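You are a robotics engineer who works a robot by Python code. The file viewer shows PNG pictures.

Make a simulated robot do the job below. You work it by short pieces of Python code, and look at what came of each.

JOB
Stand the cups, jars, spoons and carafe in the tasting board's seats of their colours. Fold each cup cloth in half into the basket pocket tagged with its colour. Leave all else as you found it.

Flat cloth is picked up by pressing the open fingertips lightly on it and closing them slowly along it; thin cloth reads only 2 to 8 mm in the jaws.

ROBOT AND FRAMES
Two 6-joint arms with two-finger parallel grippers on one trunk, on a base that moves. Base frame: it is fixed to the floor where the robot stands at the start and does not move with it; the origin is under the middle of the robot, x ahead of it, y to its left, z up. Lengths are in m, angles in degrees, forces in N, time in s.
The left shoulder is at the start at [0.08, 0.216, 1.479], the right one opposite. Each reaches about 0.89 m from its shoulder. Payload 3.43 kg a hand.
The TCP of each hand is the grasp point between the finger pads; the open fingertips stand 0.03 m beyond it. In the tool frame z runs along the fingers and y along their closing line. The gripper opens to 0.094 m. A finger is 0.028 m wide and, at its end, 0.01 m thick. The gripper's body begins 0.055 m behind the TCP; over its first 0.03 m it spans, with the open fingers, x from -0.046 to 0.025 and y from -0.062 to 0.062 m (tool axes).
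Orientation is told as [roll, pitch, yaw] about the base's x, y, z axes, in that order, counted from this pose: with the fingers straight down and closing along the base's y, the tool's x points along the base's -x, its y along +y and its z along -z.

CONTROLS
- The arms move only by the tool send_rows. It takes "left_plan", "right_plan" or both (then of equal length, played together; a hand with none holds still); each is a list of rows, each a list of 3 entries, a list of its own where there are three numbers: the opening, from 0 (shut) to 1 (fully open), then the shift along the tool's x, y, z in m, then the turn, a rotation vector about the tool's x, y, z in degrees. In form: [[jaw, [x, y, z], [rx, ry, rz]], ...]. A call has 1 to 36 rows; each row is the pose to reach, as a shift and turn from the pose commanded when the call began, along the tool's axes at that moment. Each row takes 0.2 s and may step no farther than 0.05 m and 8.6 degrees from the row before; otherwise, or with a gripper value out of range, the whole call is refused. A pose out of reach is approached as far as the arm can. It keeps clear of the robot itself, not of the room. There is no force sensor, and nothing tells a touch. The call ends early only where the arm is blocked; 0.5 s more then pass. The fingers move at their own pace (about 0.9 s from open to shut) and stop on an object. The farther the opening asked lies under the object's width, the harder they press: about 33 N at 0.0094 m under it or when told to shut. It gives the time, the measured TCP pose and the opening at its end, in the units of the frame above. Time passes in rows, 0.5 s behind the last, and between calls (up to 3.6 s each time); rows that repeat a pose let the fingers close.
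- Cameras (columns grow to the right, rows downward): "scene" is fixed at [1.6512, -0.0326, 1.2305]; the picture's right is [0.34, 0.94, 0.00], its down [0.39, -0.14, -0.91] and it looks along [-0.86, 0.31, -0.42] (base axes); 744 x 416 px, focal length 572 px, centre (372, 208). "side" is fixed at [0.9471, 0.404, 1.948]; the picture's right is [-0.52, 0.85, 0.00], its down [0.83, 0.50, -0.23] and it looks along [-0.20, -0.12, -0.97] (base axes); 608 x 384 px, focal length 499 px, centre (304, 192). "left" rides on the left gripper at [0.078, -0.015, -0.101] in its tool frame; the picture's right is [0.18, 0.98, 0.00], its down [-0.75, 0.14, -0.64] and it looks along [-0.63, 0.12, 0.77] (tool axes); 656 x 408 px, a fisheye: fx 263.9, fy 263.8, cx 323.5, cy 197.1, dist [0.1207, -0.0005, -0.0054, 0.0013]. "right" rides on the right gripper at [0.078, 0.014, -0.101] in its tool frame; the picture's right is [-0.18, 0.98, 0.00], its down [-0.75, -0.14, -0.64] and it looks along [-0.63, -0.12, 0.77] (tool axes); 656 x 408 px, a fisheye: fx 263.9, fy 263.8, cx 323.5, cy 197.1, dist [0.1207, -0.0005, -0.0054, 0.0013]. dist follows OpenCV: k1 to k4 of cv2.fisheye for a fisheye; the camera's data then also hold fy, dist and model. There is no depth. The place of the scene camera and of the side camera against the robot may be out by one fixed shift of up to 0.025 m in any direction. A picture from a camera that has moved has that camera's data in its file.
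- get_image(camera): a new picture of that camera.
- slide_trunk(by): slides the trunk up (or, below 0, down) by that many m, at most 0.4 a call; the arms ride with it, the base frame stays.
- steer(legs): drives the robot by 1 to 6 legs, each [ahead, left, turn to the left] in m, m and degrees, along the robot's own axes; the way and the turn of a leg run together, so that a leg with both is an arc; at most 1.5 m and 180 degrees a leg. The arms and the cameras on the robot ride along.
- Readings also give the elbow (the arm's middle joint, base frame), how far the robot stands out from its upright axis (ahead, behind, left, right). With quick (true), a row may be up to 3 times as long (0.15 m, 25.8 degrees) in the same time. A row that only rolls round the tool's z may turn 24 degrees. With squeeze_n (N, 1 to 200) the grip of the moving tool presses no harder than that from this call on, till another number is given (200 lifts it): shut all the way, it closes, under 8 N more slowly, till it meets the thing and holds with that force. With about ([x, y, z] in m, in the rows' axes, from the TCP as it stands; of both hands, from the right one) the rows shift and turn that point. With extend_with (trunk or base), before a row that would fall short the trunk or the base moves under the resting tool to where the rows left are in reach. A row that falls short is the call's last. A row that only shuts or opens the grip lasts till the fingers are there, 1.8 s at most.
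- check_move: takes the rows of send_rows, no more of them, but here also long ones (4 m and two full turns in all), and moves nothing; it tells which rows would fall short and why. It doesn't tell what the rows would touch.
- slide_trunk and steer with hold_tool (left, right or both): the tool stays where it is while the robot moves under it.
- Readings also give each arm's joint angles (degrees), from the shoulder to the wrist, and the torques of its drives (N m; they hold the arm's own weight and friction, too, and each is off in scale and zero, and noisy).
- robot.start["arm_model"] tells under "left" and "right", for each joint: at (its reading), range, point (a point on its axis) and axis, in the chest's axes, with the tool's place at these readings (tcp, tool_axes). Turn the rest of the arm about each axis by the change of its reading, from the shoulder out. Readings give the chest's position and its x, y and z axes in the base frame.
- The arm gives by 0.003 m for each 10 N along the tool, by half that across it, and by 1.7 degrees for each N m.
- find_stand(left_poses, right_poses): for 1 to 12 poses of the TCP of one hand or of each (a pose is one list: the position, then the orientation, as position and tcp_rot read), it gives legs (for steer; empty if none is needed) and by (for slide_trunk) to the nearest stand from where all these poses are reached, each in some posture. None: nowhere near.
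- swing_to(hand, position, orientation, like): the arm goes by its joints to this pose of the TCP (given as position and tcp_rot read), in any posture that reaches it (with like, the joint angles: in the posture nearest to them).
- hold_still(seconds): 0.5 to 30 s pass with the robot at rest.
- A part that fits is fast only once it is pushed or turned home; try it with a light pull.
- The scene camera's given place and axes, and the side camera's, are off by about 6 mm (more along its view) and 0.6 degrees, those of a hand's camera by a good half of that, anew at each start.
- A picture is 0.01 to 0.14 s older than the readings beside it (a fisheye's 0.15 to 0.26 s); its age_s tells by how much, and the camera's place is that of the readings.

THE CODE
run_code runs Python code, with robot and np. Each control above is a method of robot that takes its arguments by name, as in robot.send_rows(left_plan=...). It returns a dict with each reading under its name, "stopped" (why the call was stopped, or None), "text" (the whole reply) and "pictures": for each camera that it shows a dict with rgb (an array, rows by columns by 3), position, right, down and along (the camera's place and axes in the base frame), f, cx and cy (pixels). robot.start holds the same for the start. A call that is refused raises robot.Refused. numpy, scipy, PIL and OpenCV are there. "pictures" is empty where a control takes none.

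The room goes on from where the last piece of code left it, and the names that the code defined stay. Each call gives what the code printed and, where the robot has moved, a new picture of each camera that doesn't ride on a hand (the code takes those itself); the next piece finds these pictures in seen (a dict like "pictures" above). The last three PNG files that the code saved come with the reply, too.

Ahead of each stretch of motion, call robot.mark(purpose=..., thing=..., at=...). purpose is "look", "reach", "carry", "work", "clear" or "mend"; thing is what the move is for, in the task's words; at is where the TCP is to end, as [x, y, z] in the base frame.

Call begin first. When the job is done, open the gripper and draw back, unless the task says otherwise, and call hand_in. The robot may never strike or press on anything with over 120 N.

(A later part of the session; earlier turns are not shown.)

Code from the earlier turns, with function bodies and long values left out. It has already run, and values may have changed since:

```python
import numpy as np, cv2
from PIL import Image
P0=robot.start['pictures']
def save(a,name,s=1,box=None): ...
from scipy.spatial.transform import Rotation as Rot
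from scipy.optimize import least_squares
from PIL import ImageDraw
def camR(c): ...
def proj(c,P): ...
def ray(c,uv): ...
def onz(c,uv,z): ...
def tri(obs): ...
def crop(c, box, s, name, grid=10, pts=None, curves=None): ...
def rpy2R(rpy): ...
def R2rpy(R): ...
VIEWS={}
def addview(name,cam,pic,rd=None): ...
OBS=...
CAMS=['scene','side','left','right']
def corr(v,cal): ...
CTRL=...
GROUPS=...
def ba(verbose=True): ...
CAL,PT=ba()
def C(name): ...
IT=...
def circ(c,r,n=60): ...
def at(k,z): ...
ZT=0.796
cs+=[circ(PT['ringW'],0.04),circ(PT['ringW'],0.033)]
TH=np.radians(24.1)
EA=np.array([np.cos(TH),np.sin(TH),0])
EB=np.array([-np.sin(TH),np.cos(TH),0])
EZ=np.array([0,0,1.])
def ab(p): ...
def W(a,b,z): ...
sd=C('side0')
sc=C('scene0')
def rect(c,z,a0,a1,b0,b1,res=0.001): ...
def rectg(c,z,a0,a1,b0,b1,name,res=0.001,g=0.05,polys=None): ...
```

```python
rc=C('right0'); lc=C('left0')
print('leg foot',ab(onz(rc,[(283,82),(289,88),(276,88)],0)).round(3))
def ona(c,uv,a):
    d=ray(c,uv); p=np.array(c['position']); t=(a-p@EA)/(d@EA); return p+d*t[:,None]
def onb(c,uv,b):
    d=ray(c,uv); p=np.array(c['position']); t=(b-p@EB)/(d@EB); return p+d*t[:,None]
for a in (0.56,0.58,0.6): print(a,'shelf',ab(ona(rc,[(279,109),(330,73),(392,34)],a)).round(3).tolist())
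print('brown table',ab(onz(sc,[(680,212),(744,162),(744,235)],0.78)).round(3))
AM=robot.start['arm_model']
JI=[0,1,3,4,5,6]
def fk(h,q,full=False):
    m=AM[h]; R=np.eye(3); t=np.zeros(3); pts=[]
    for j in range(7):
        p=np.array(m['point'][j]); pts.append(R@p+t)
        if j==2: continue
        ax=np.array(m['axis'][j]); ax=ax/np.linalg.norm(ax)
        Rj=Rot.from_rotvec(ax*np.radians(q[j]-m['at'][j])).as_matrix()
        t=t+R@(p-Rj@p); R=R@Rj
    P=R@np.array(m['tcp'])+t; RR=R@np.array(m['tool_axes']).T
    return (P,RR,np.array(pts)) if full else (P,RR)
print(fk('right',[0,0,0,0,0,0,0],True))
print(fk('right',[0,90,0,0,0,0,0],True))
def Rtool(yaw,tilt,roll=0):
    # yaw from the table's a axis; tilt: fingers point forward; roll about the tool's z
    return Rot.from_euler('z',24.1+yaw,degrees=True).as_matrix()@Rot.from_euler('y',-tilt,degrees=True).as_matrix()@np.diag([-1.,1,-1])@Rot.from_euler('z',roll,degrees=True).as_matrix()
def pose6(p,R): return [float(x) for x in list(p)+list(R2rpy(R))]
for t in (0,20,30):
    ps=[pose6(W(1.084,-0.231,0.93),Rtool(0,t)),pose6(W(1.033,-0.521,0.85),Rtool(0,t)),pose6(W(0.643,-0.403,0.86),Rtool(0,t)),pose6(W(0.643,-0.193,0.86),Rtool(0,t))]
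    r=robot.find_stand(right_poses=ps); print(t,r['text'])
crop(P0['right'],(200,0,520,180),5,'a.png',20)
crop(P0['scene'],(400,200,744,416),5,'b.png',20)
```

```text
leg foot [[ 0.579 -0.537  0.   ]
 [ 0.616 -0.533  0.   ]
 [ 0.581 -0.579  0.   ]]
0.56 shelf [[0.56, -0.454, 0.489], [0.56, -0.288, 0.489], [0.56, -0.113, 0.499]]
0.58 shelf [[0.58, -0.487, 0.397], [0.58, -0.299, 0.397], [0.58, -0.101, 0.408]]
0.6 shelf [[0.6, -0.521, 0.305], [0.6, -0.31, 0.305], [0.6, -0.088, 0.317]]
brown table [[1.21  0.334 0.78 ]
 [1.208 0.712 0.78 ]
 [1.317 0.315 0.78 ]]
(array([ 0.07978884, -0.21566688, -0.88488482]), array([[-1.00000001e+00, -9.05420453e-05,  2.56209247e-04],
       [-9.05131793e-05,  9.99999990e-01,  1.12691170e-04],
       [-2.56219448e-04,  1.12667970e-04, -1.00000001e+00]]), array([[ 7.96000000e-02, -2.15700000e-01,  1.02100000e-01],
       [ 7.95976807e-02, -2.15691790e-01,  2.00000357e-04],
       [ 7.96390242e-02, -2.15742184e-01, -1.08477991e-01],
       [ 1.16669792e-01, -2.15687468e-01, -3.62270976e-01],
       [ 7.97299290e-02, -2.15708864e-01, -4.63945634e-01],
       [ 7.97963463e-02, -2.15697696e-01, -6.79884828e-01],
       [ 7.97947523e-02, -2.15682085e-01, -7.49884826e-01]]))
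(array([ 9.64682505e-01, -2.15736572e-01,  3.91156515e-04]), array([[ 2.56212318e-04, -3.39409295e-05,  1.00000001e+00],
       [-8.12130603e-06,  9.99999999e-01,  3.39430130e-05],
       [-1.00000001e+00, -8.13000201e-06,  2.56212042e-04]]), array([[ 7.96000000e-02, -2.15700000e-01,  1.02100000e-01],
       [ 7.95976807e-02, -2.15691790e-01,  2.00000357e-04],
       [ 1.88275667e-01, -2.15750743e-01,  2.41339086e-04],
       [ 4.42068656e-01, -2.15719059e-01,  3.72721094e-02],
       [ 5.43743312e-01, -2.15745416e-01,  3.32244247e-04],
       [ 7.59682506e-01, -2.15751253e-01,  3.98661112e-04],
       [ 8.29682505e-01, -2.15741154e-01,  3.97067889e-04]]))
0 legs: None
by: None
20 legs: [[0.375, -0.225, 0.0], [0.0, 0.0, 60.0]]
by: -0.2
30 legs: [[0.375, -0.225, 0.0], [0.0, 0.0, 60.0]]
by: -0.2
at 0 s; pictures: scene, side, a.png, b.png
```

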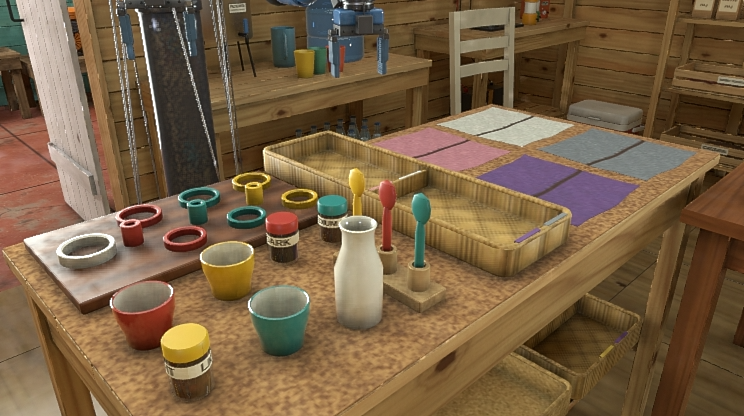

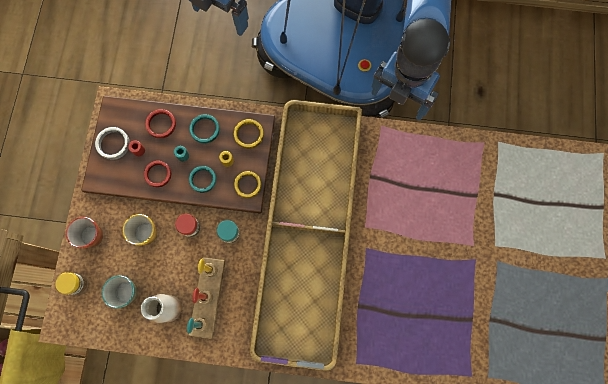

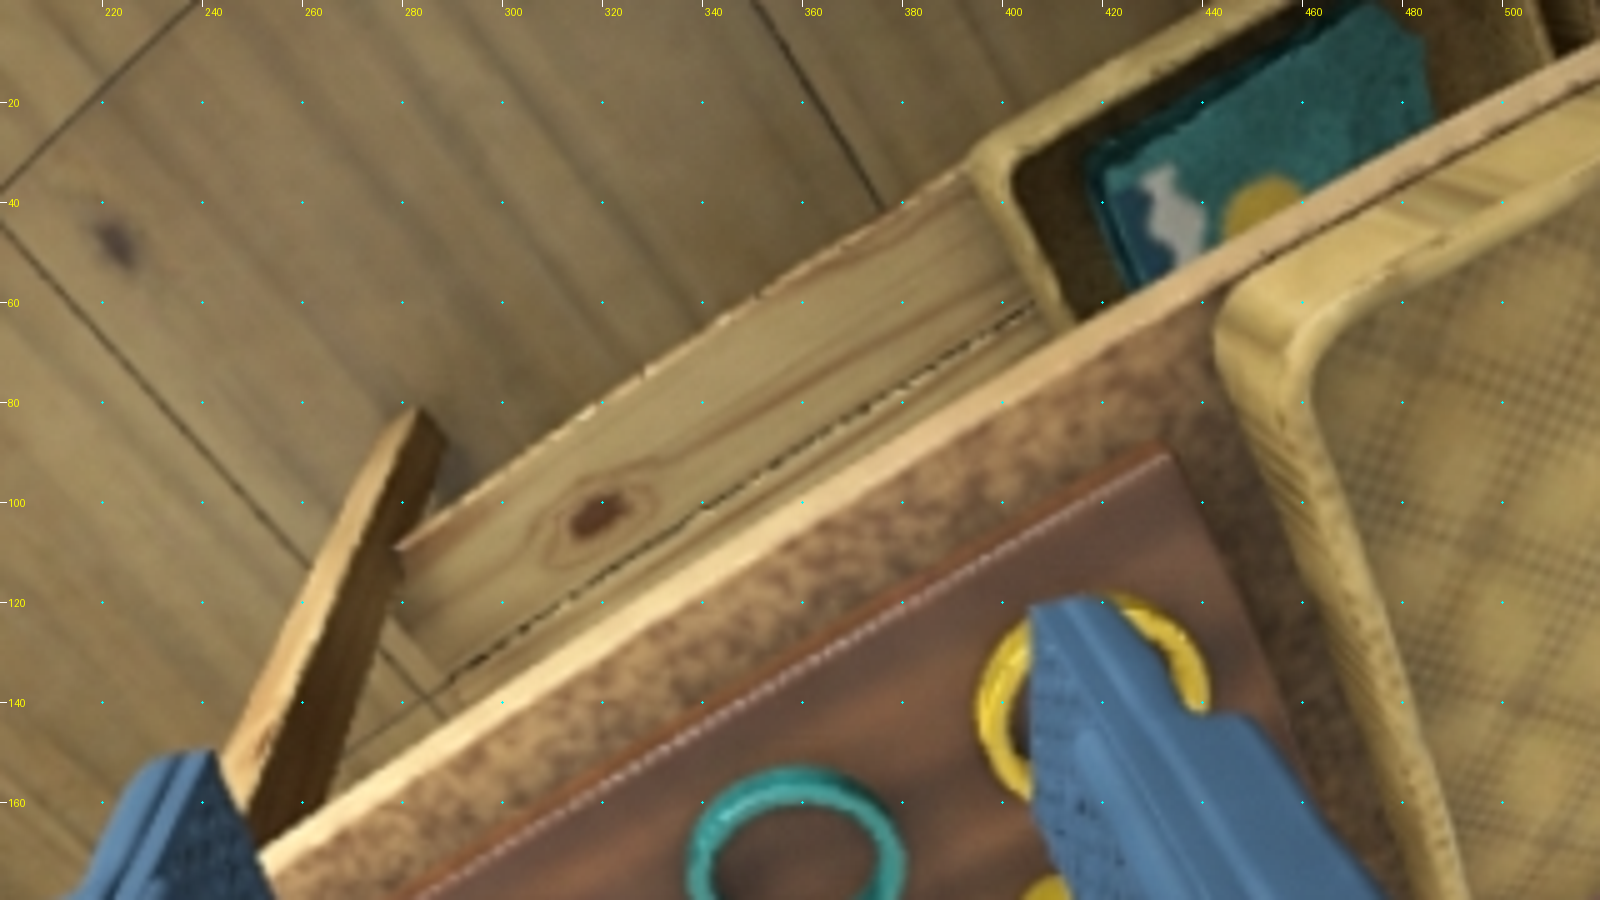

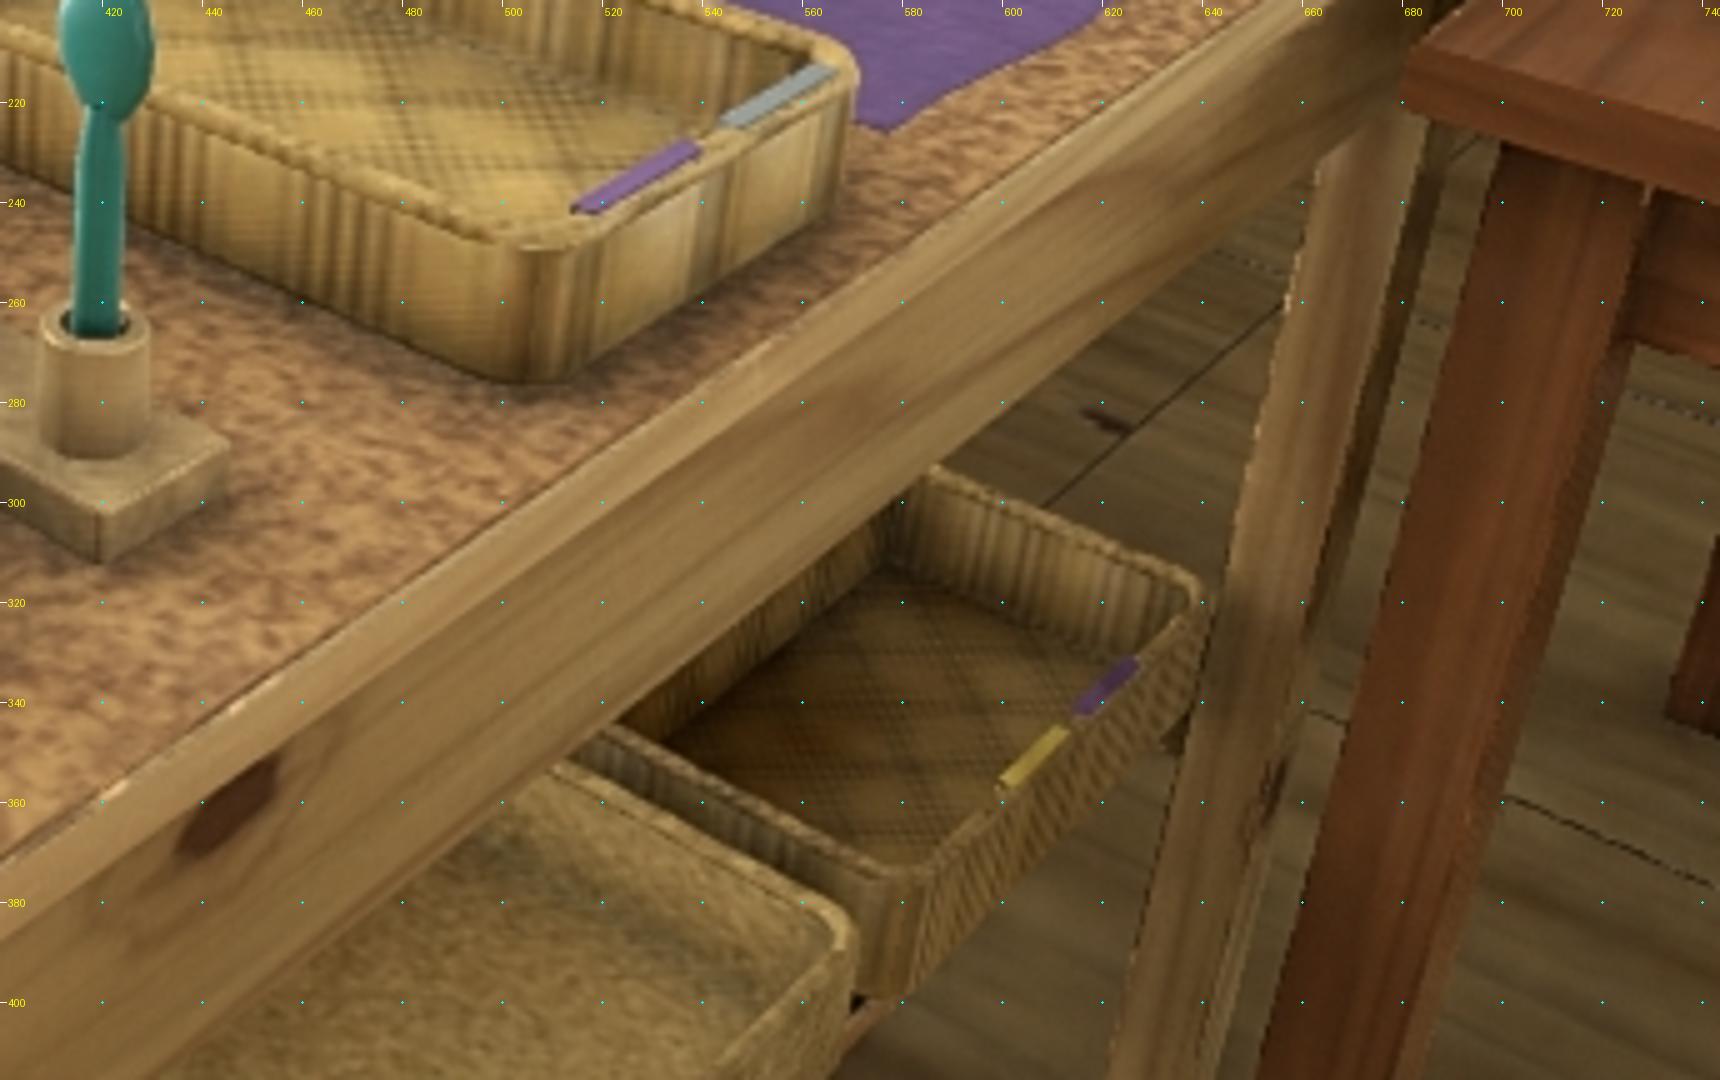

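```python
L1=np.hypot(0.037,0.3625); L2=np.hypot(0.037,0.3175); A1=np.arctan2(0.037,0.3625); A2=np.arctan2(0.037,0.3175)
Rz=lambda d: Rot.from_euler('z',d,degrees=True).as_matrix()
Ry=lambda d: Rot.from_euler('y',d,degrees=True).as_matrix()
Rx=lambda d: Rot.from_euler('x',d,degrees=True).as_matrix()
D0=np.diag([-1.,1,-1])
LIM=np.array([[-107,107],[-66,124],[2+12,147],[-164,164],[-115,115],[-172,172]],float)
def ik(h,P,R,st):
    # st=(a0,b0,heading rel. table,chest z); returns joints (6), points in the base frame
    s=1 if h=='left' else -1
    Rb=Rz(24.1+st[2]); o=W(st[0],st[1],st[3]); S=o+Rb@np.array([0.0797,s*0.2157,0])
    Wc=P-0.205*R[:,2]; d=Rb.T@(Wc-S); az=np.degrees(np.arctan2(d[1],d[0])); r=np.hypot(d[0],d[1]); D=np.hypot(r,d[2])
    c=(D*D-L1*L1-L2*L2)/(2*L1*L2); e=np.arccos(np.clip(c,-1,1))
    up=np.arctan2(r,-d[2])-np.arctan2(L2*np.sin(e),L1+L2*np.cos(e))
    q2=np.degrees(up-A1); q4=np.degrees(e+A1+A2)
    Rf=Rb@Rz(az)@Ry(-(q2+q4)); M=Rf.T@R@D0
    z1,y,z2=Rot.from_matrix(M).as_euler('ZYZ',degrees=True)
    q=np.array([s*az,q2,q4,s*z1,-y,s*z2])
    E=S+Rb@Rz(az)@np.array([L1*np.sin(up),0,-L1*np.cos(up)])
    return q,dict(S=S,E=E,Wc=Wc,D=D)
print(ik('left',np.array(robot.start['left_position']),rpy2R([0,0,0]),(0,0,-24.1,1.4796)))
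print(ik('right',np.array(robot.start['right_position']),rpy2R([0,0,0]),(0,0,-24.1,1.4796)))
def margin(q,g): return min((q-LIM[:,0]).min(),(LIM[:,1]-q).min(),(L1+L2-g['D'])*1000*0.7)
JOBS=[('cupY','ringYb',0.850,0.018,0.06),('cupR','ringRb',0.850,0.018,0.06),('cupT','ringTb',0.850,0.018,0.06),
('jarT','ringTs',0.853,0.018,0.06),('jarR','ringRs',0.853,0.018,0.06),('jarY','ringYs',0.853,0.018,0.08),
('spY','tubeY',0.91,0.004,0.08),('spR','tubeR',0.91,0.004,0.08),('spT','tubeT',0.91,0.004,0.08),('carafe','ringW',0.91,0.018,0.08)]
def evalst(st,h,tilts=(10,15,20,25)):
    out=[]
    for it,se,z,dz,lift in JOBS:
        best=None
        for t in tilts:
            R=Rtool(0,t); m=min(margin(*ik(h,p,R,st)) for p in(at(it,z),at(it,z+lift),at(se,z+dz),at(se,z+lift+0.01)))
            if best is None or m>best[0]+3: best=(round(m,1),t)
        out.append(best)
    return out
res=[]
for a0 in(0.30,0.32):
  for b0 in(-0.3,-0.2,-0.15,-0.1,-0.05,0):
    for zc in(1.28,1.31,1.34,1.37,1.40):
        o=evalst((a0,b0,0,zc),'right'); res.append((min(x[0] for x in o),a0,b0,zc,[x[1] for x in o],[float(x[0]) for x in o]))
for r in sorted(res,reverse=True)[:14]: print(r)
```

```text
(array([  19.42659756,   12.2417496 ,   96.36005165,    0.        ,
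       -108.60180125,  -19.42659756]), {'S': array([0.0797, 0.2157, 1.4796]), 'E': array([0.18628754, 0.25329102, 1.13318802]), 'Wc': array([0.4812, 0.3573, 1.1994]), 'D': np.float64(0.5096713156535299)})
(array([ -21.61193146,   25.7443211 ,   89.2744968 ,   -0.        ,
       -115.01881791,   21.61193146]), {'S': array([ 0.0797, -0.2157,  1.4796]), 'E': array([ 0.2570695 , -0.14543172,  1.16915245]), 'Wc': array([ 0.5391, -0.0337,  1.2699]), 'D': np.float64(0.5367927439897079)})
(np.float64(4.7), 0.32, -0.15, 1.37, [20, 10, 15, 25, 25, 25, 25, 25, 25, 25], [14.5, 9.1, 10.4, 23.6, 22.1, 17.4, 6.4, 6.3, 4.7, 6.0])
(np.float64(2.6), 0.32, -0.1, 1.37, [15, 15, 15, 25, 25, 25, 25, 25, 20, 25], [12.1, 11.3, 7.1, 22.3, 23.3, 8.9, 6.7, 6.6, 2.6, 4.5])
(np.float64(0.8), 0.32, -0.2, 1.37, [25, 10, 15, 25, 25, 25, 25, 20, 25, 25], [16.0, 9.4, 11.9, 22.4, 22.2, 16.8, 5.0, 2.5, 0.8, 5.9])
(np.float64(0.2), 0.3, -0.15, 1.34, [25, 15, 15, 25, 25, 25, 25, 25, 25, 25], [13.7, 7.5, 7.6, 18.0, 18.7, 12.9, 0.6, 1.5, 2.1, 0.2])
(np.float64(0.1), 0.32, -0.15, 1.4, [20, 10, 25, 25, 20, 25, 25, 20, 25, 25], [20.2, 15.2, 13.7, 28.1, 23.9, 7.5, 12.7, 8.3, 0.1, 12.3])
(np.float64(-0.5), 0.32, -0.15, 1.34, [25, 10, 15, 25, 25, 25, 25, 25, 25, 25], [11.8, 2.7, 6.0, 17.8, 18.1, 12.0, -0.1, 1.3, 1.4, -0.5])
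(np.float64(-0.6), 0.3, -0.1, 1.34, [20, 15, 15, 25, 25, 25, 25, 25, 25, 25], [10.3, 6.9, 4.3, 18.6, 18.2, 7.2, 1.4, 0.6, 2.2, -0.6])
(np.float64(-1.0), 0.32, -0.2, 1.34, [25, 10, 15, 25, 25, 25, 25, 25, 25, 25], [10.4, 2.9, 6.1, 16.7, 18.2, 11.6, -1.0, 1.3, 1.3, 0.9])
(np.float64(-1.5), 0.32, -0.1, 1.34, [15, 15, 10, 25, 25, 25, 25, 25, 25, 25], [5.9, 7.0, 2.9, 18.3, 18.1, 12.8, 1.2, 0.1, 1.3, -1.5])
(np.float64(-1.8), 0.32, -0.1, 1.4, [15, 10, 25, 20, 25, 25, 20, 25, 25, 25], [17.9, 13.8, 11.8, 23.8, 27.6, -1.8, 8.2, 12.9, 5.7, 10.3])
(np.float64(-1.9), 0.32, -0.05, 1.34, [15, 20, 15, 25, 25, 25, 25, 25, 25, 25], [6.2, 9.2, 4.9, 18.0, 17.0, 6.8, 1.5, -1.0, 1.4, -1.9])
(np.float64(-2.5), 0.3, -0.1, 1.37, [15, 15, 25, 25, 25, 25, 25, 25, 25, 25], [11.8, 13.2, 9.5, 24.4, 23.9, -2.5, 8.1, 7.0, 2.1, 5.3])
(np.float64(-2.9), 0.32, -0.05, 1.37, [10, 15, 20, 25, 25, 25, 20, 25, 25, 25], [8.3, 11.4, 8.2, 22.0, 22.7, -2.9, 2.5, 5.1, 6.1, 3.6])
(np.float64(-3.5), 0.3, -0.15, 1.37, [25, 15, 25, 25, 25, 25, 25, 25, 25, 25], [17.9, 11.8, 10.7, 23.7, 24.5, 6.7, 6.8, 8.2, -3.5, 6.5])
at 0 s; pictures: none, as the robot has not moved
```

```python
def evalst(st,h):
    out=[]
    for it,se,z,dz,lift in JOBS:
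        t={'cup':15,'jar':22,'spY':30,'spR':30,'spT':30,'car':30}[it[:3]]
        R=Rtool(0,t); m=min(margin(*ik(h,p,R,st)) for p in(at(it,z),at(it,z+lift),at(se,z+dz),at(se,z+lift+0.01)))
        out.append((round(m,1),t))
    return out
res=[]
for a0 in(0.32,0.33,0.34):
  for b0 in(-0.2,-0.17,-0.15,-0.12,-0.1):
    for zc in(1.34,1.36,1.38,1.40,1.42):
        o=evalst((a0,b0,0,zc),'right'); res.append((min(x[0] for x in o),a0,b0,zc,[float(x[0]) for x in o]))
for r in sorted(res,reverse=True)[:12]: print(r)
# stays: line through two image points in each camera -> intersection of planes
def line3(c1,p1,c2,p2):
    n1=np.cross(*ray(c1,p1)); n2=np.cross(*ray(c2,p2)); out=[]
    for z in(0.25,0.4,0.8,1.0):
        out.append(np.linalg.solve(np.array([n1,n2,[0,0,1]]),[n1@c1['position'],n2@c2['position'],z]).round(3).tolist())
    return out
print(line3(sd,[(337,85),(343,0)],sc,[(216,5),(237,170)]))
print(line3(sd,[(338,85),(363,0)],sc,[(173,8),(216,168)]))
print(line3(sd,[(284,32),(288.5,0)],sc,[(120,60),(139,200)]))
crop(P0['scene'],(90,0,280,220),6,'a.png',20)
```

```text
(np.float64(6.6), 0.33, -0.17, 1.4, [14.5, 12.7, 7.0, 25.1, 25.7, 12.2, 13.0, 6.9, 6.6, 9.4])
(np.float64(6.1), 0.33, -0.15, 1.4, [15.5, 13.0, 6.3, 25.6, 25.8, 9.2, 11.3, 7.7, 6.1, 10.9])
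(np.float64(5.4), 0.34, -0.17, 1.42, [18.1, 15.1, 5.4, 28.8, 27.3, 10.2, 14.5, 8.6, 8.3, 11.0])
(np.float64(5.4), 0.34, -0.17, 1.4, [14.4, 11.7, 13.0, 25.1, 24.2, 17.9, 11.8, 5.7, 5.4, 8.3])
(np.float64(5.2), 0.32, -0.17, 1.38, [10.9, 10.6, 8.1, 21.4, 22.7, 13.7, 11.7, 5.5, 5.2, 8.0])
(np.float64(4.9), 0.34, -0.15, 1.4, [15.4, 12.0, 12.2, 25.6, 24.3, 14.9, 10.1, 6.5, 4.9, 9.8])
(np.float64(4.9), 0.34, -0.2, 1.4, [13.1, 11.7, 13.3, 24.2, 24.4, 18.3, 14.7, 4.9, 6.6, 6.3])
(np.float64(4.9), 0.33, -0.2, 1.4, [13.4, 12.7, 7.4, 24.3, 25.9, 16.0, 15.7, 6.1, 4.9, 7.5])
(np.float64(4.8), 0.34, -0.1, 1.4, [15.9, 13.8, 8.5, 24.5, 25.6, 5.4, 6.9, 9.6, 4.8, 14.6])
(np.float64(4.7), 0.34, -0.15, 1.42, [19.2, 15.4, 4.7, 29.1, 27.4, 7.2, 12.9, 9.4, 7.8, 12.6])
(np.float64(4.7), 0.32, -0.15, 1.38, [11.7, 10.9, 7.4, 21.8, 22.6, 10.7, 10.0, 6.4, 4.7, 9.6])
(np.float64(4.7), 0.32, -0.2, 1.38, [9.9, 10.6, 8.5, 20.8, 22.6, 15.8, 12.2, 4.7, 5.2, 6.1])
[[0.231, 0.117, 0.25], [0.236, 0.113, 0.4], [0.247, 0.103, 0.8], [0.253, 0.099, 1.0]]
[[0.242, 0.115, 0.25], [0.14, 0.097, 0.4], [-0.132, 0.049, 0.8], [-0.268, 0.025, 1.0]]
[[0.16, -0.158, 0.25], [0.128, -0.153, 0.4], [0.044, -0.142, 0.8], [0.002, -0.136, 1.0]]
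at 0 s; pictures: a.png
```

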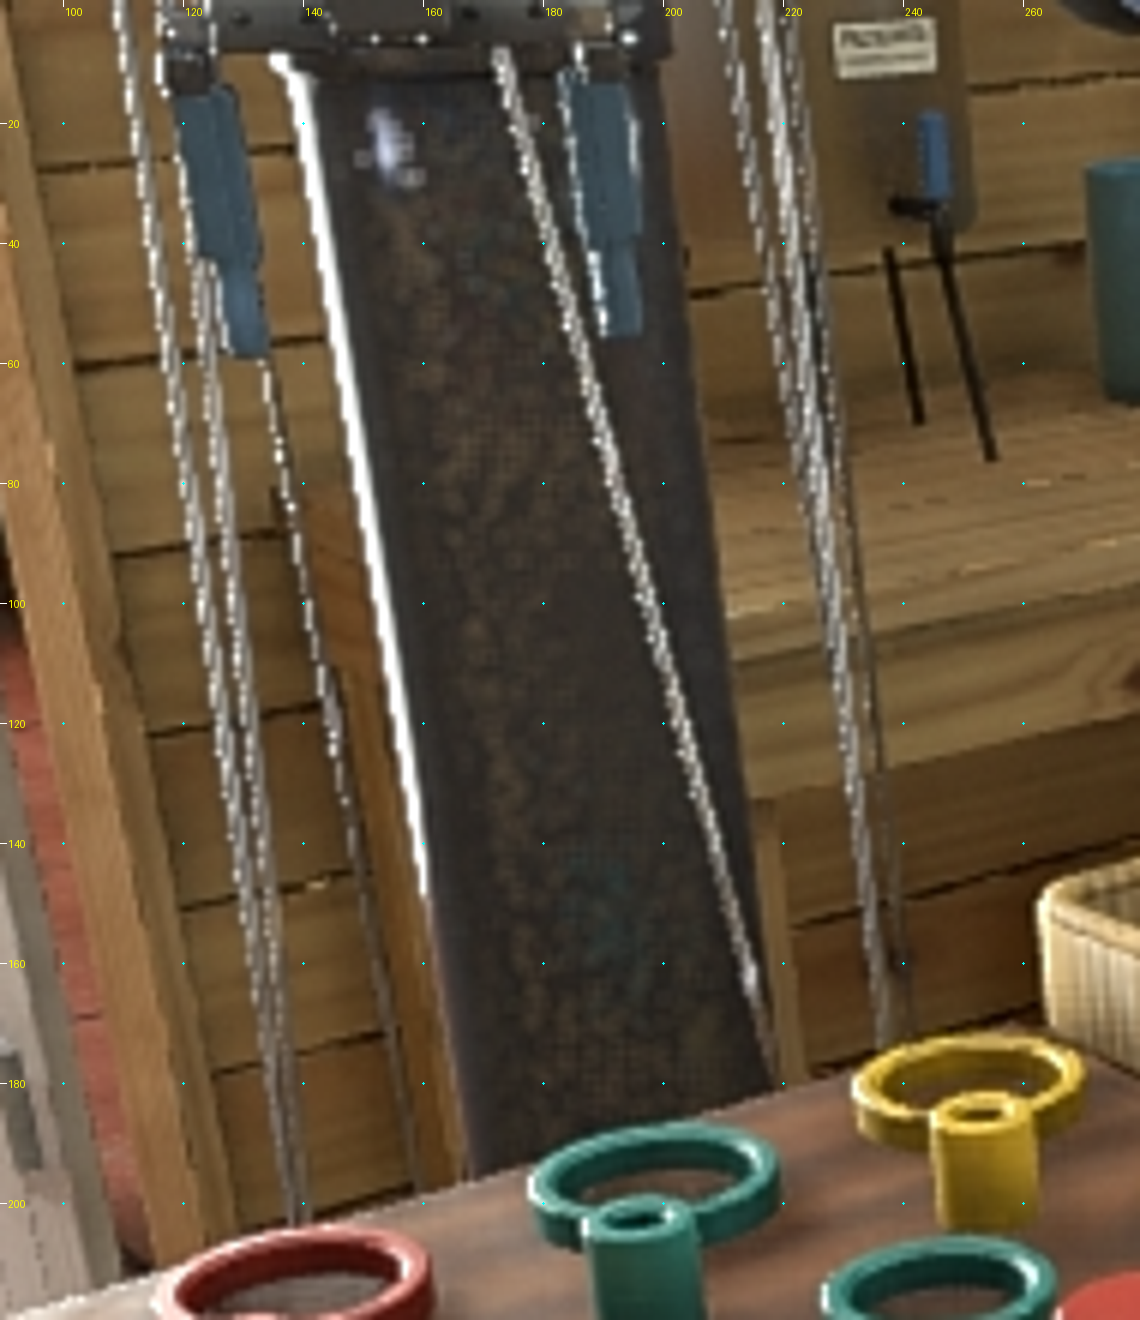

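```python
print(line3(sd,[(337,85),(343,0)],sc,[(173,8),(216,168)]))
print(line3(sd,[(338,85),(363,0)],sc,[(210,0),(236,170)]))
print(line3(sd,[(338,85),(363,0)],sc,[(216,0),(236,170)]))
print(line3(sd,[(284,32),(288.5,0)],sc,[(109,0),(138,200)]))
print(line3(sd,[(284,32),(288.5,0)],sc,[(123,45),(140,200)]))
r=robot.find_stand(right_poses=[pose6(at('spT',0.91),Rtool(0,30)),pose6(at('cupT',0.85),Rtool(0,15)),pose6(at('ringTb',0.91),Rtool(0,15)),pose6(at('tubeR',1.0),Rtool(0,30))]); print(r['text'])
r=robot.find_stand(right_poses=[pose6(W(1.0,0.145,0.828),Rtool(90,0))],left_poses=[pose6(W(1.0,0.325,0.828),Rtool(-90,0))]); print(r['text'])
```

```text
[[0.228, 0.115, 0.25], [0.201, 0.096, 0.4], [0.128, 0.044, 0.8], [0.092, 0.018, 1.0]]
[[0.265, 0.121, 0.25], [0.22, 0.118, 0.4], [0.1, 0.111, 0.8], [0.04, 0.107, 1.0]]
[[0.225, 0.11, 0.25], [0.195, 0.112, 0.4], [0.114, 0.115, 0.8], [0.074, 0.116, 1.0]]
[[0.161, -0.157, 0.25], [0.126, -0.154, 0.4], [0.033, -0.147, 0.8], [-0.013, -0.143, 1.0]]
[[0.147, -0.164, 0.25], [0.124, -0.155, 0.4], [0.063, -0.133, 0.8], [0.033, -0.122, 1.0]]
legs: None
by: None
legs: None
by: None
at 0 s; pictures: scene, side
```

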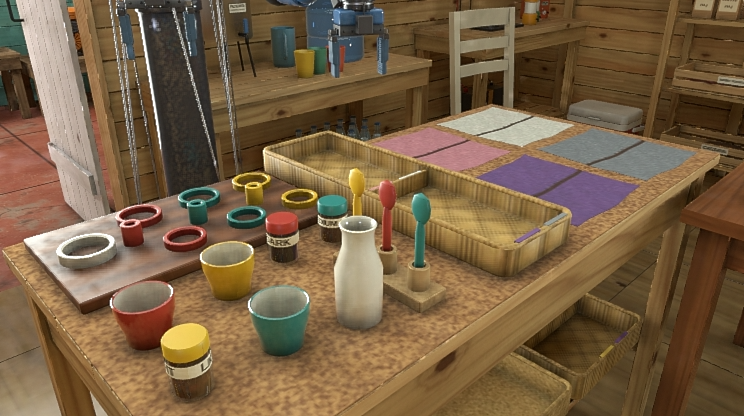

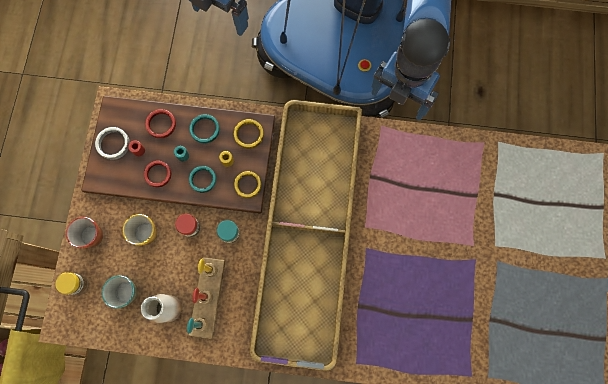

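```python
LAST=robot.start
def stand(rd=None):
    rd=rd or LAST; x,y,h=rd['robot x, y, heading']; c=np.array(rd['chest position']); ax=np.array(rd['chest axes'])
    hd=np.degrees(np.arctan2(ax[0][1],ax[0][0])); p=ab(c)
    return (p[0],p[1],hd-24.1,c[2])
def leg_to(a,b,hd,rd=None):
    st=stand(rd); d=W(a-st[0],b-st[1],0); turn=hd-st[2]; h0=24.1+st[2]
    v=Rz(-(h0+turn/2))@d/np.sinc(np.radians(turn)/2/np.pi)
    return [float(v[0]),float(v[1]),float(turn)]
def show(r):
    print('t',r['time_s'],'stopped',r['stopped'],'stand',np.round(stand(r),4))
    for h in('left','right'):
        print(h,'ab',ab(r[h+'_position']).round(4),'rpy',r[h+'_tcp_rot'],'gap',r[h+'_finger_gap'],'q',r[h+'_joint angles'])
lg=leg_to(0.33,-0.16,0); print(lg)
robot.mark(purpose='reach',thing='cups',at=[float(x) for x in W(0.869,-0.194,1.065)])
LAST=robot.steer(legs=[lg]); show(LAST); print(LAST['text'])
```

```text
[0.357784894537921, -0.08802068668345628, 24.1]
t 4.0 stopped None stand [ 0.3226 -0.1597 -0.7269  1.4793]
left ab [0.8074 0.1904 0.9957] rpy [-0.1, -0.1, 23.3] gap 0.0941 q [19.3, 12.0, 0.0, 96.8, 0.0, -108.8, -19.3]
right ab [ 0.8611 -0.2014  1.0649] rpy [0.0, 0.1, 23.4] gap 0.0942 q [-21.6, 25.7, 0.0, 89.3, 0.0, -115.0, 21.6]
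time_s: 4.0
left_position: [0.6593, 0.5035, 0.9957]
left_tcp_rot: [-0.1, -0.1, 23.3]
left_finger_gap: 0.0941
left_joint angles: [19.3, 12.0, 0.0, 96.8, 0.0, -108.8, -19.3]
left_joint torques: [-0.22, 7.52, -0.34, 6.64, 0.18, 0.01, -0.07]
left_elbow: [0.4294, 0.2917, 1.1341]
right_position: [0.8683, 0.1678, 1.0649]
right_tcp_rot: [0.0, 0.1, 23.4]
right_finger_gap: 0.0942
right_joint angles: [-21.6, 25.7, 0.0, 89.3, 0.0, -115.0, 21.6]
right_joint torques: [-0.49, 15.93, -0.14, 7.26, 0.39, 0.18, -0.03]
right_elbow: [0.6536, -0.0441, 1.1682]
trunk travel left (down, up): [-0.811, 0.029]
robot x, y, heading: [0.3645, -0.0134, 23.5]
stands out: [0.59, 0.41, 0.419, 0.34]
chest position: [0.3597, -0.0141, 1.4793]
chest axes: [[0.9179, 0.3967, 0.0006], [-0.3967, 0.9179, -0.0005], [-0.0008, 0.0002, 1.0]]
at 4 s; pictures: scene, side
```

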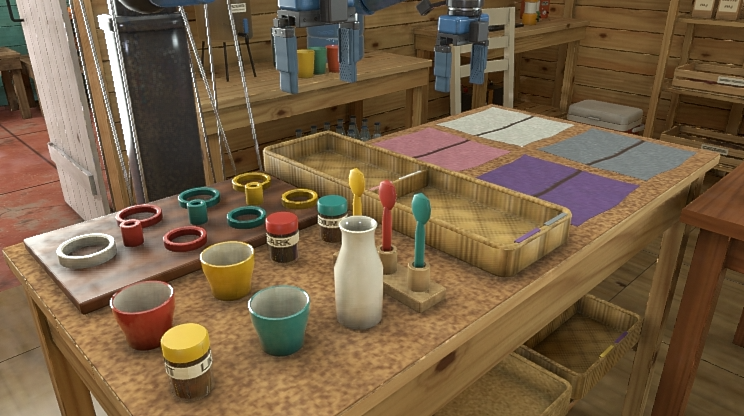

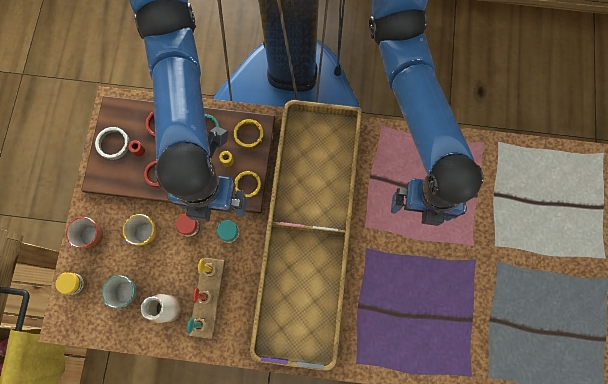

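```python
def snap(cam,name):
    r=robot.get_image(camera=cam); 
    rd=r if (cam+'_position') in r else LAST
    return addview(name,cam,r['pictures'][cam],rd)
for c in('left','right','scene','side'): snap(c,c+'1')
st=stand()
for zc in(1.37,1.38,1.39,1.40): print(zc,[float(x[0]) for x in evalst((st[0],st[1],st[2],zc),'right')])
robot.mark(purpose='reach',thing='cups',at=[0.868,0.168,0.975])
LAST=robot.slide_trunk(by=-0.09); show(LAST)
for c in('left','right','scene','side'): snap(c,c+'2')
def allcurves():
    cs=[]
    for k in('cupR','cupY','cupT'): cs+=[circ(PT[k],0.0345)]
    for k in('jarR','jarY','jarT'): cs+=[circ(PT[k],0.0225)]
    cs+=[circ(PT['carafe'],0.0225)]
    for k in('ringRb','ringTb','ringYb'): cs+=[circ(PT[k],0.0355),circ(PT[k],0.028)]
    for k in('ringRs','ringTs','ringYs'): cs+=[circ(PT[k],0.032),circ(PT[k],0.0245)]
    for k in('tubeR','tubeT','tubeY'): cs+=[circ(PT[k],0.014),circ(PT[k],0.007)]
    cs+=[circ(PT['ringW'],0.039),circ(PT['ringW'],0.032)]
    return cs
def over(name,box,s,fn,cs=None,grid=20,pts=None):
    c=C(name); cs=allcurves() if cs is None else cs
    cs=[x for x in cs if ((x-c['position'])@c['along']).min()>0.01]
    return crop(c,box,s,fn,grid,curves=[proj(c,x) for x in cs],pts=None if pts is None else proj(c,pts))
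over('right1',(0,0,656,300),2.8,'a.png'); over('right2',(0,0,656,300),2.8,'b.png'); over('left1',(0,0,656,300),2.8,'c.png',pts=[PT[k] for k in PT if k[:2] in('c_','ta')])
```

```text
1.37 [9.3, 9.2, 10.8, 19.7, 20.7, 14.3, 9.7, 4.6, 3.7, 7.5]
1.38 [11.2, 10.8, 7.7, 21.6, 22.7, 12.3, 10.9, 5.9, 5.0, 8.7]
1.39 [13.1, 12.3, 4.2, 23.5, 24.6, 8.7, 12.1, 7.2, 6.3, 10.0]
1.4 [15.0, 13.9, 0.7, 25.3, 26.4, 5.0, 13.4, 8.5, 5.5, 11.3]
t 5.7 stopped None stand [ 0.324  -0.1606 -0.7344  1.389 ]
left ab [0.8087 0.1892 0.9055] rpy [-0.1, -0.1, 23.3] gap 0.0941 q [19.3, 12.1, 0.0, 96.8, 0.0, -108.9, -19.3]
right ab [ 0.8634 -0.2011  0.9752] rpy [0.0, 0.1, 23.4] gap 0.0942 q [-21.6, 25.8, 0.0, 89.3, 0.0, -115.1, 21.6]
at 6 s; pictures: scene, side, a.png, b.png, c.png
```

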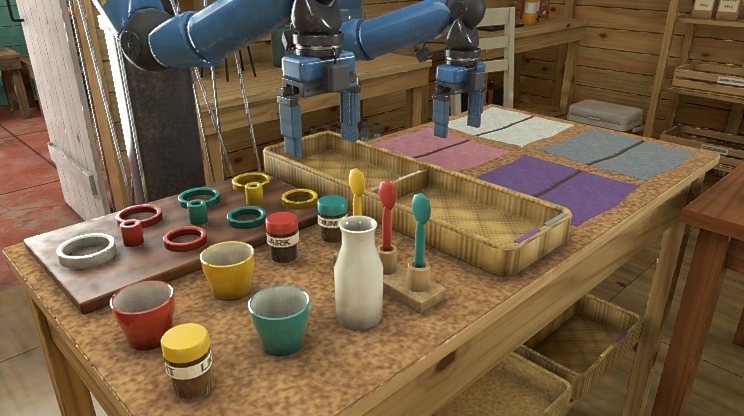

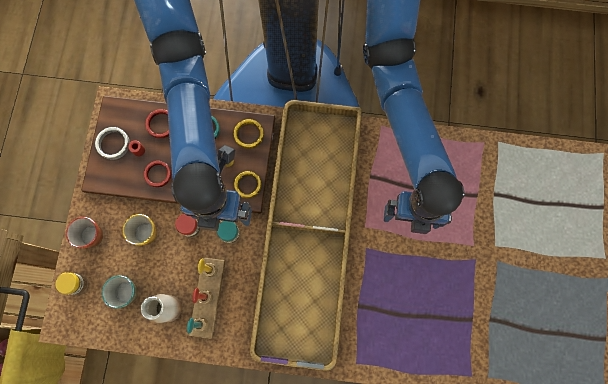

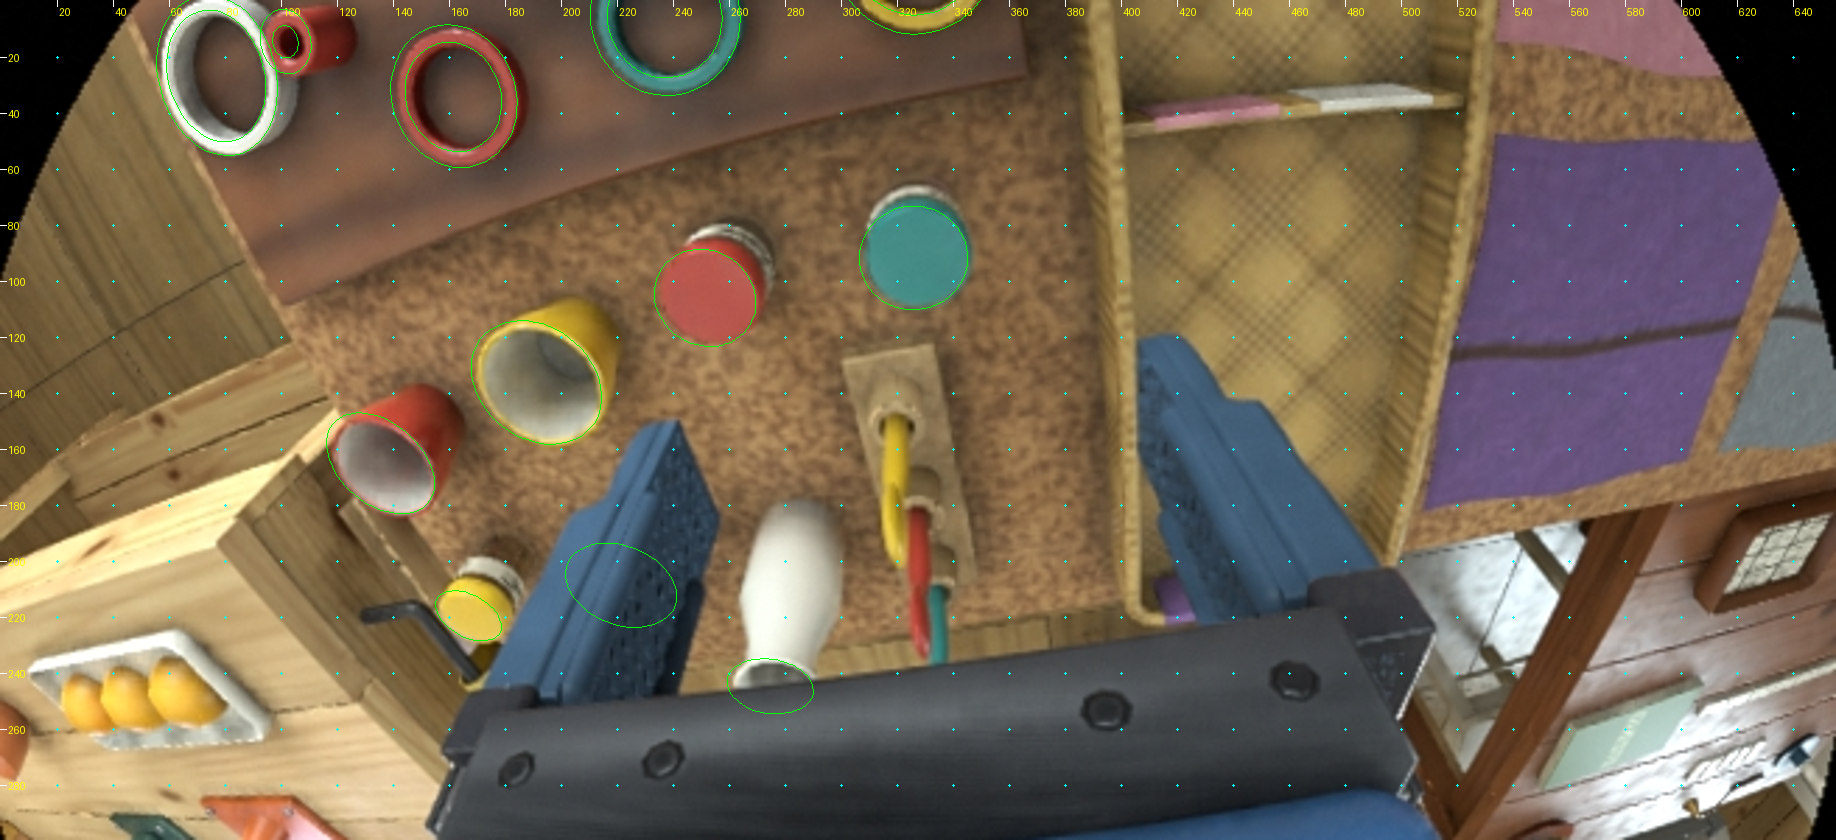

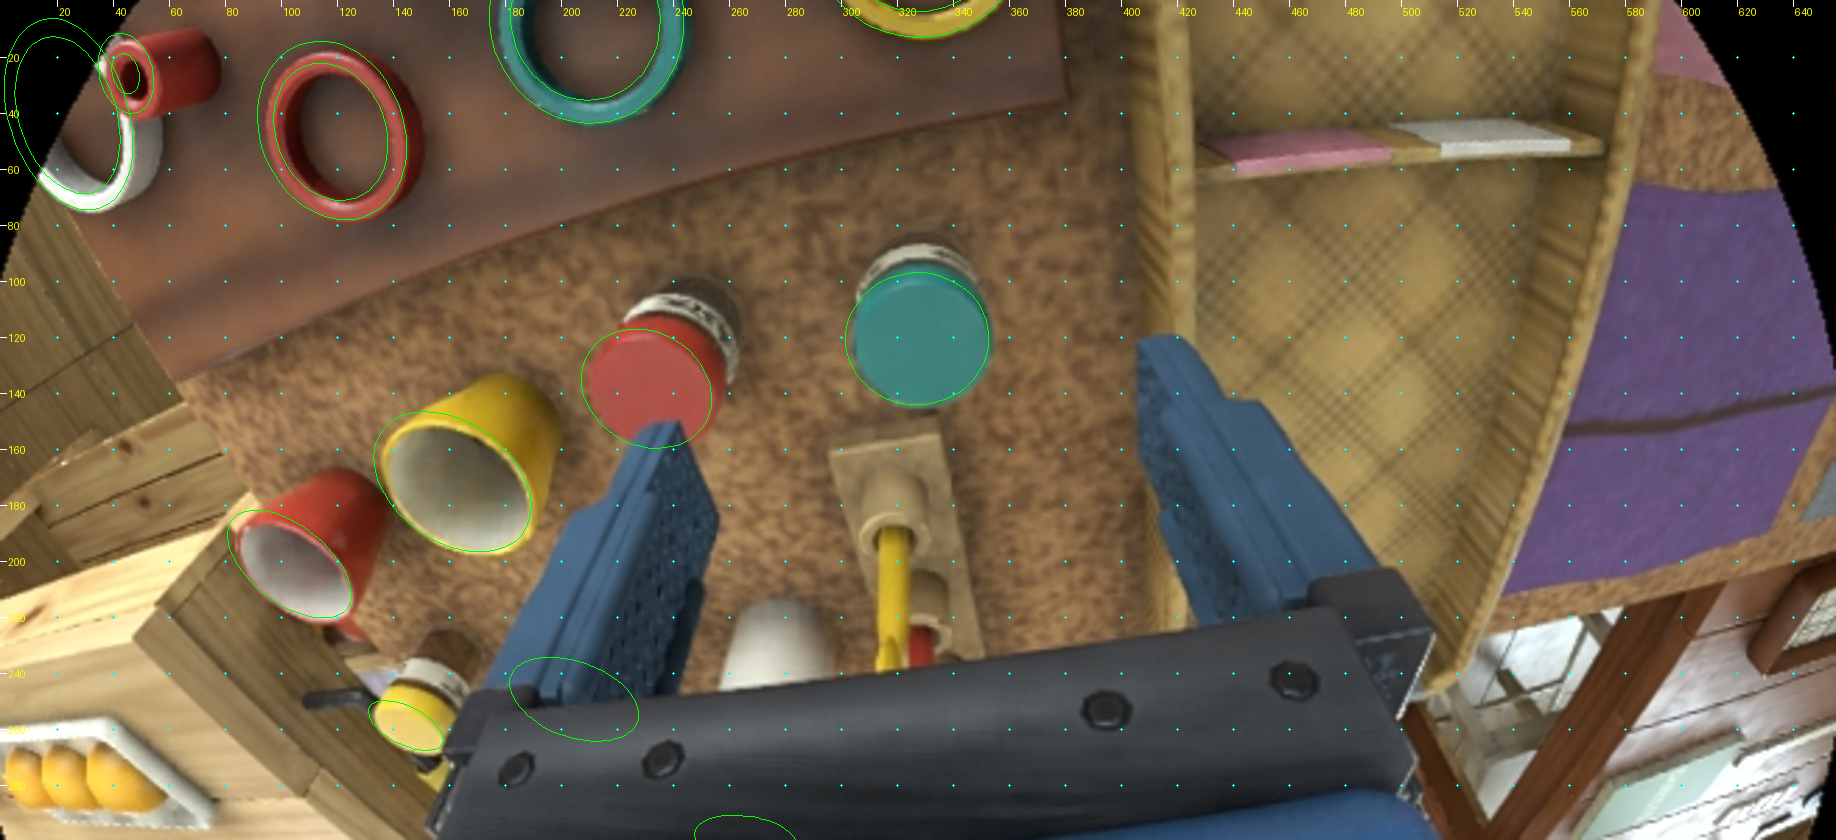

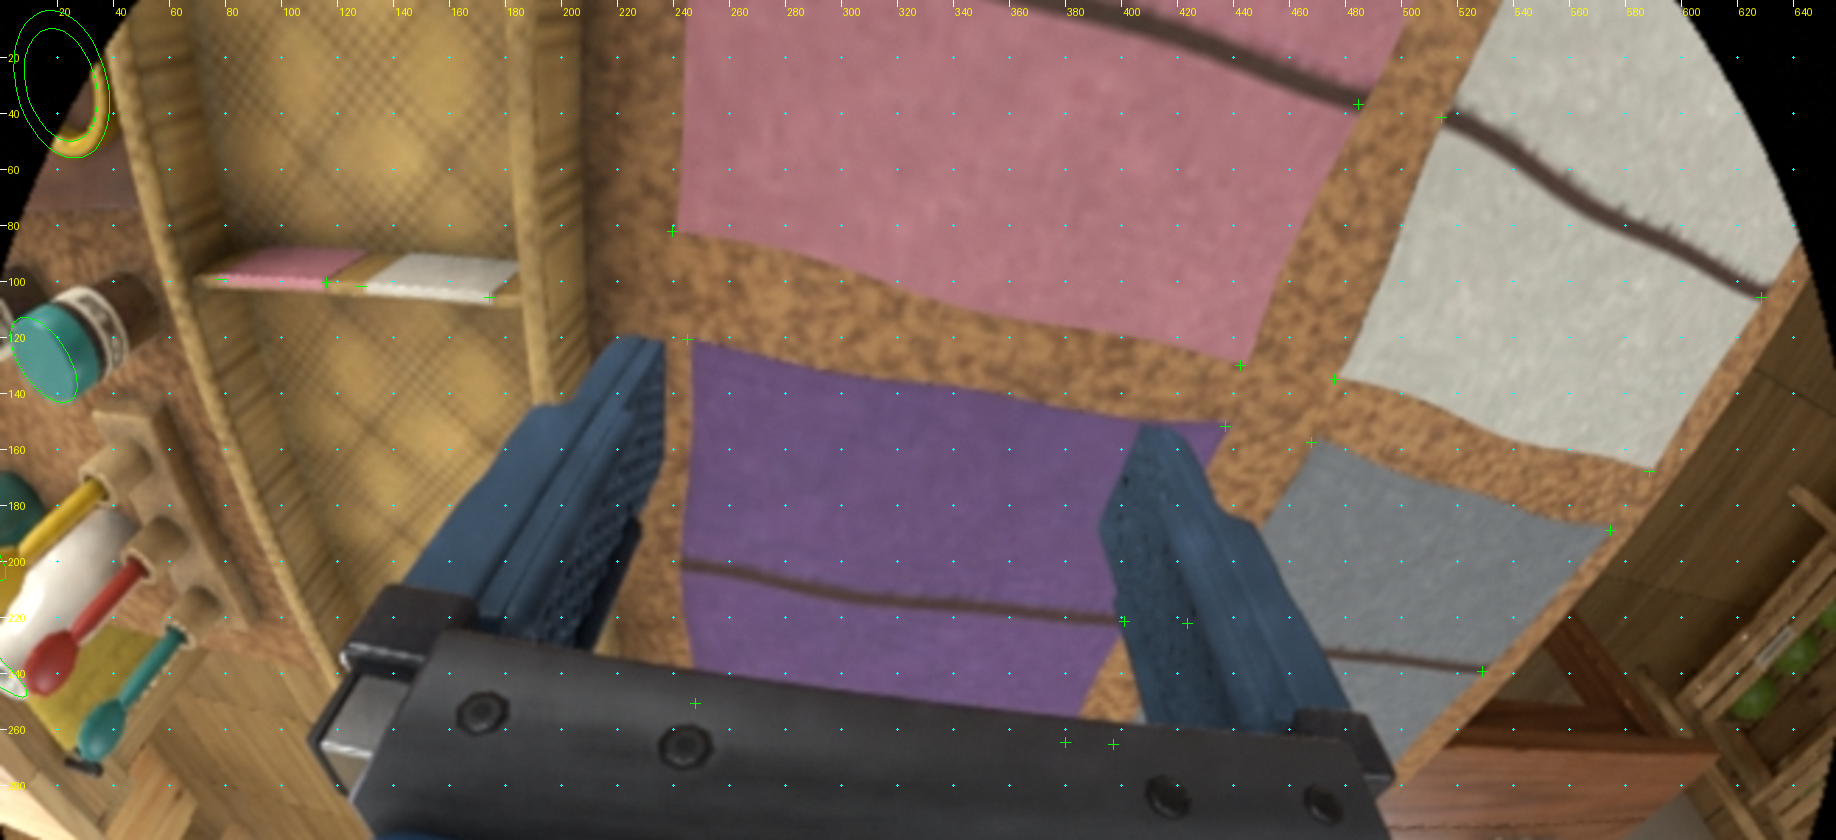

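```python
for k,v in VIEWS.items():
    if v['cam'] in('left','right'): print(k,((v['position']-v['tp'])@v['tR']).round(4),np.degrees(Rot.from_matrix((camR(v)@v['tR'])@(camR(VIEWS[v['cam']+'0'])@VIEWS[v['cam']+'0']['tR']).T).as_rotvec()).round(2))
r=robot.get_image(camera='right'); print(r.keys()); print(r['pictures']['right']['position'],VIEWS['right2']['position'])
crop(VIEWS['right1'],(50,0,360,250),5.5,'a.png',20)
crop(VIEWS['right2'],(30,0,390,280),5,'b.png',20)
crop(VIEWS['scene2'],(260,50,500,170),7,'c.png',10)
```

```text
left0 [ 0.078  -0.0176 -0.1006] [0. 0. 0.]
right0 [ 0.0772  0.0147 -0.0998] [0. 0. 0.]
left1 [ 0.0767 -0.0158 -0.1006] [-0.07 -0.13  0.1 ]
right1 [ 0.0777  0.0164 -0.0999] [ 0.29 -0.1  -0.03]
left2 [ 0.0772 -0.0141 -0.1018] [-0.12 -0.11 -0.01]
right2 [ 0.078   0.0153 -0.1003] [ 0.33 -0.13 -0.09]
dict_keys(['stopped', 'text', 'taken', 'pictures'])
[0.7927 0.1521 1.0756] [0.7927 0.1521 1.0756]
at 6 s; pictures: a.png, b.png, c.png
```

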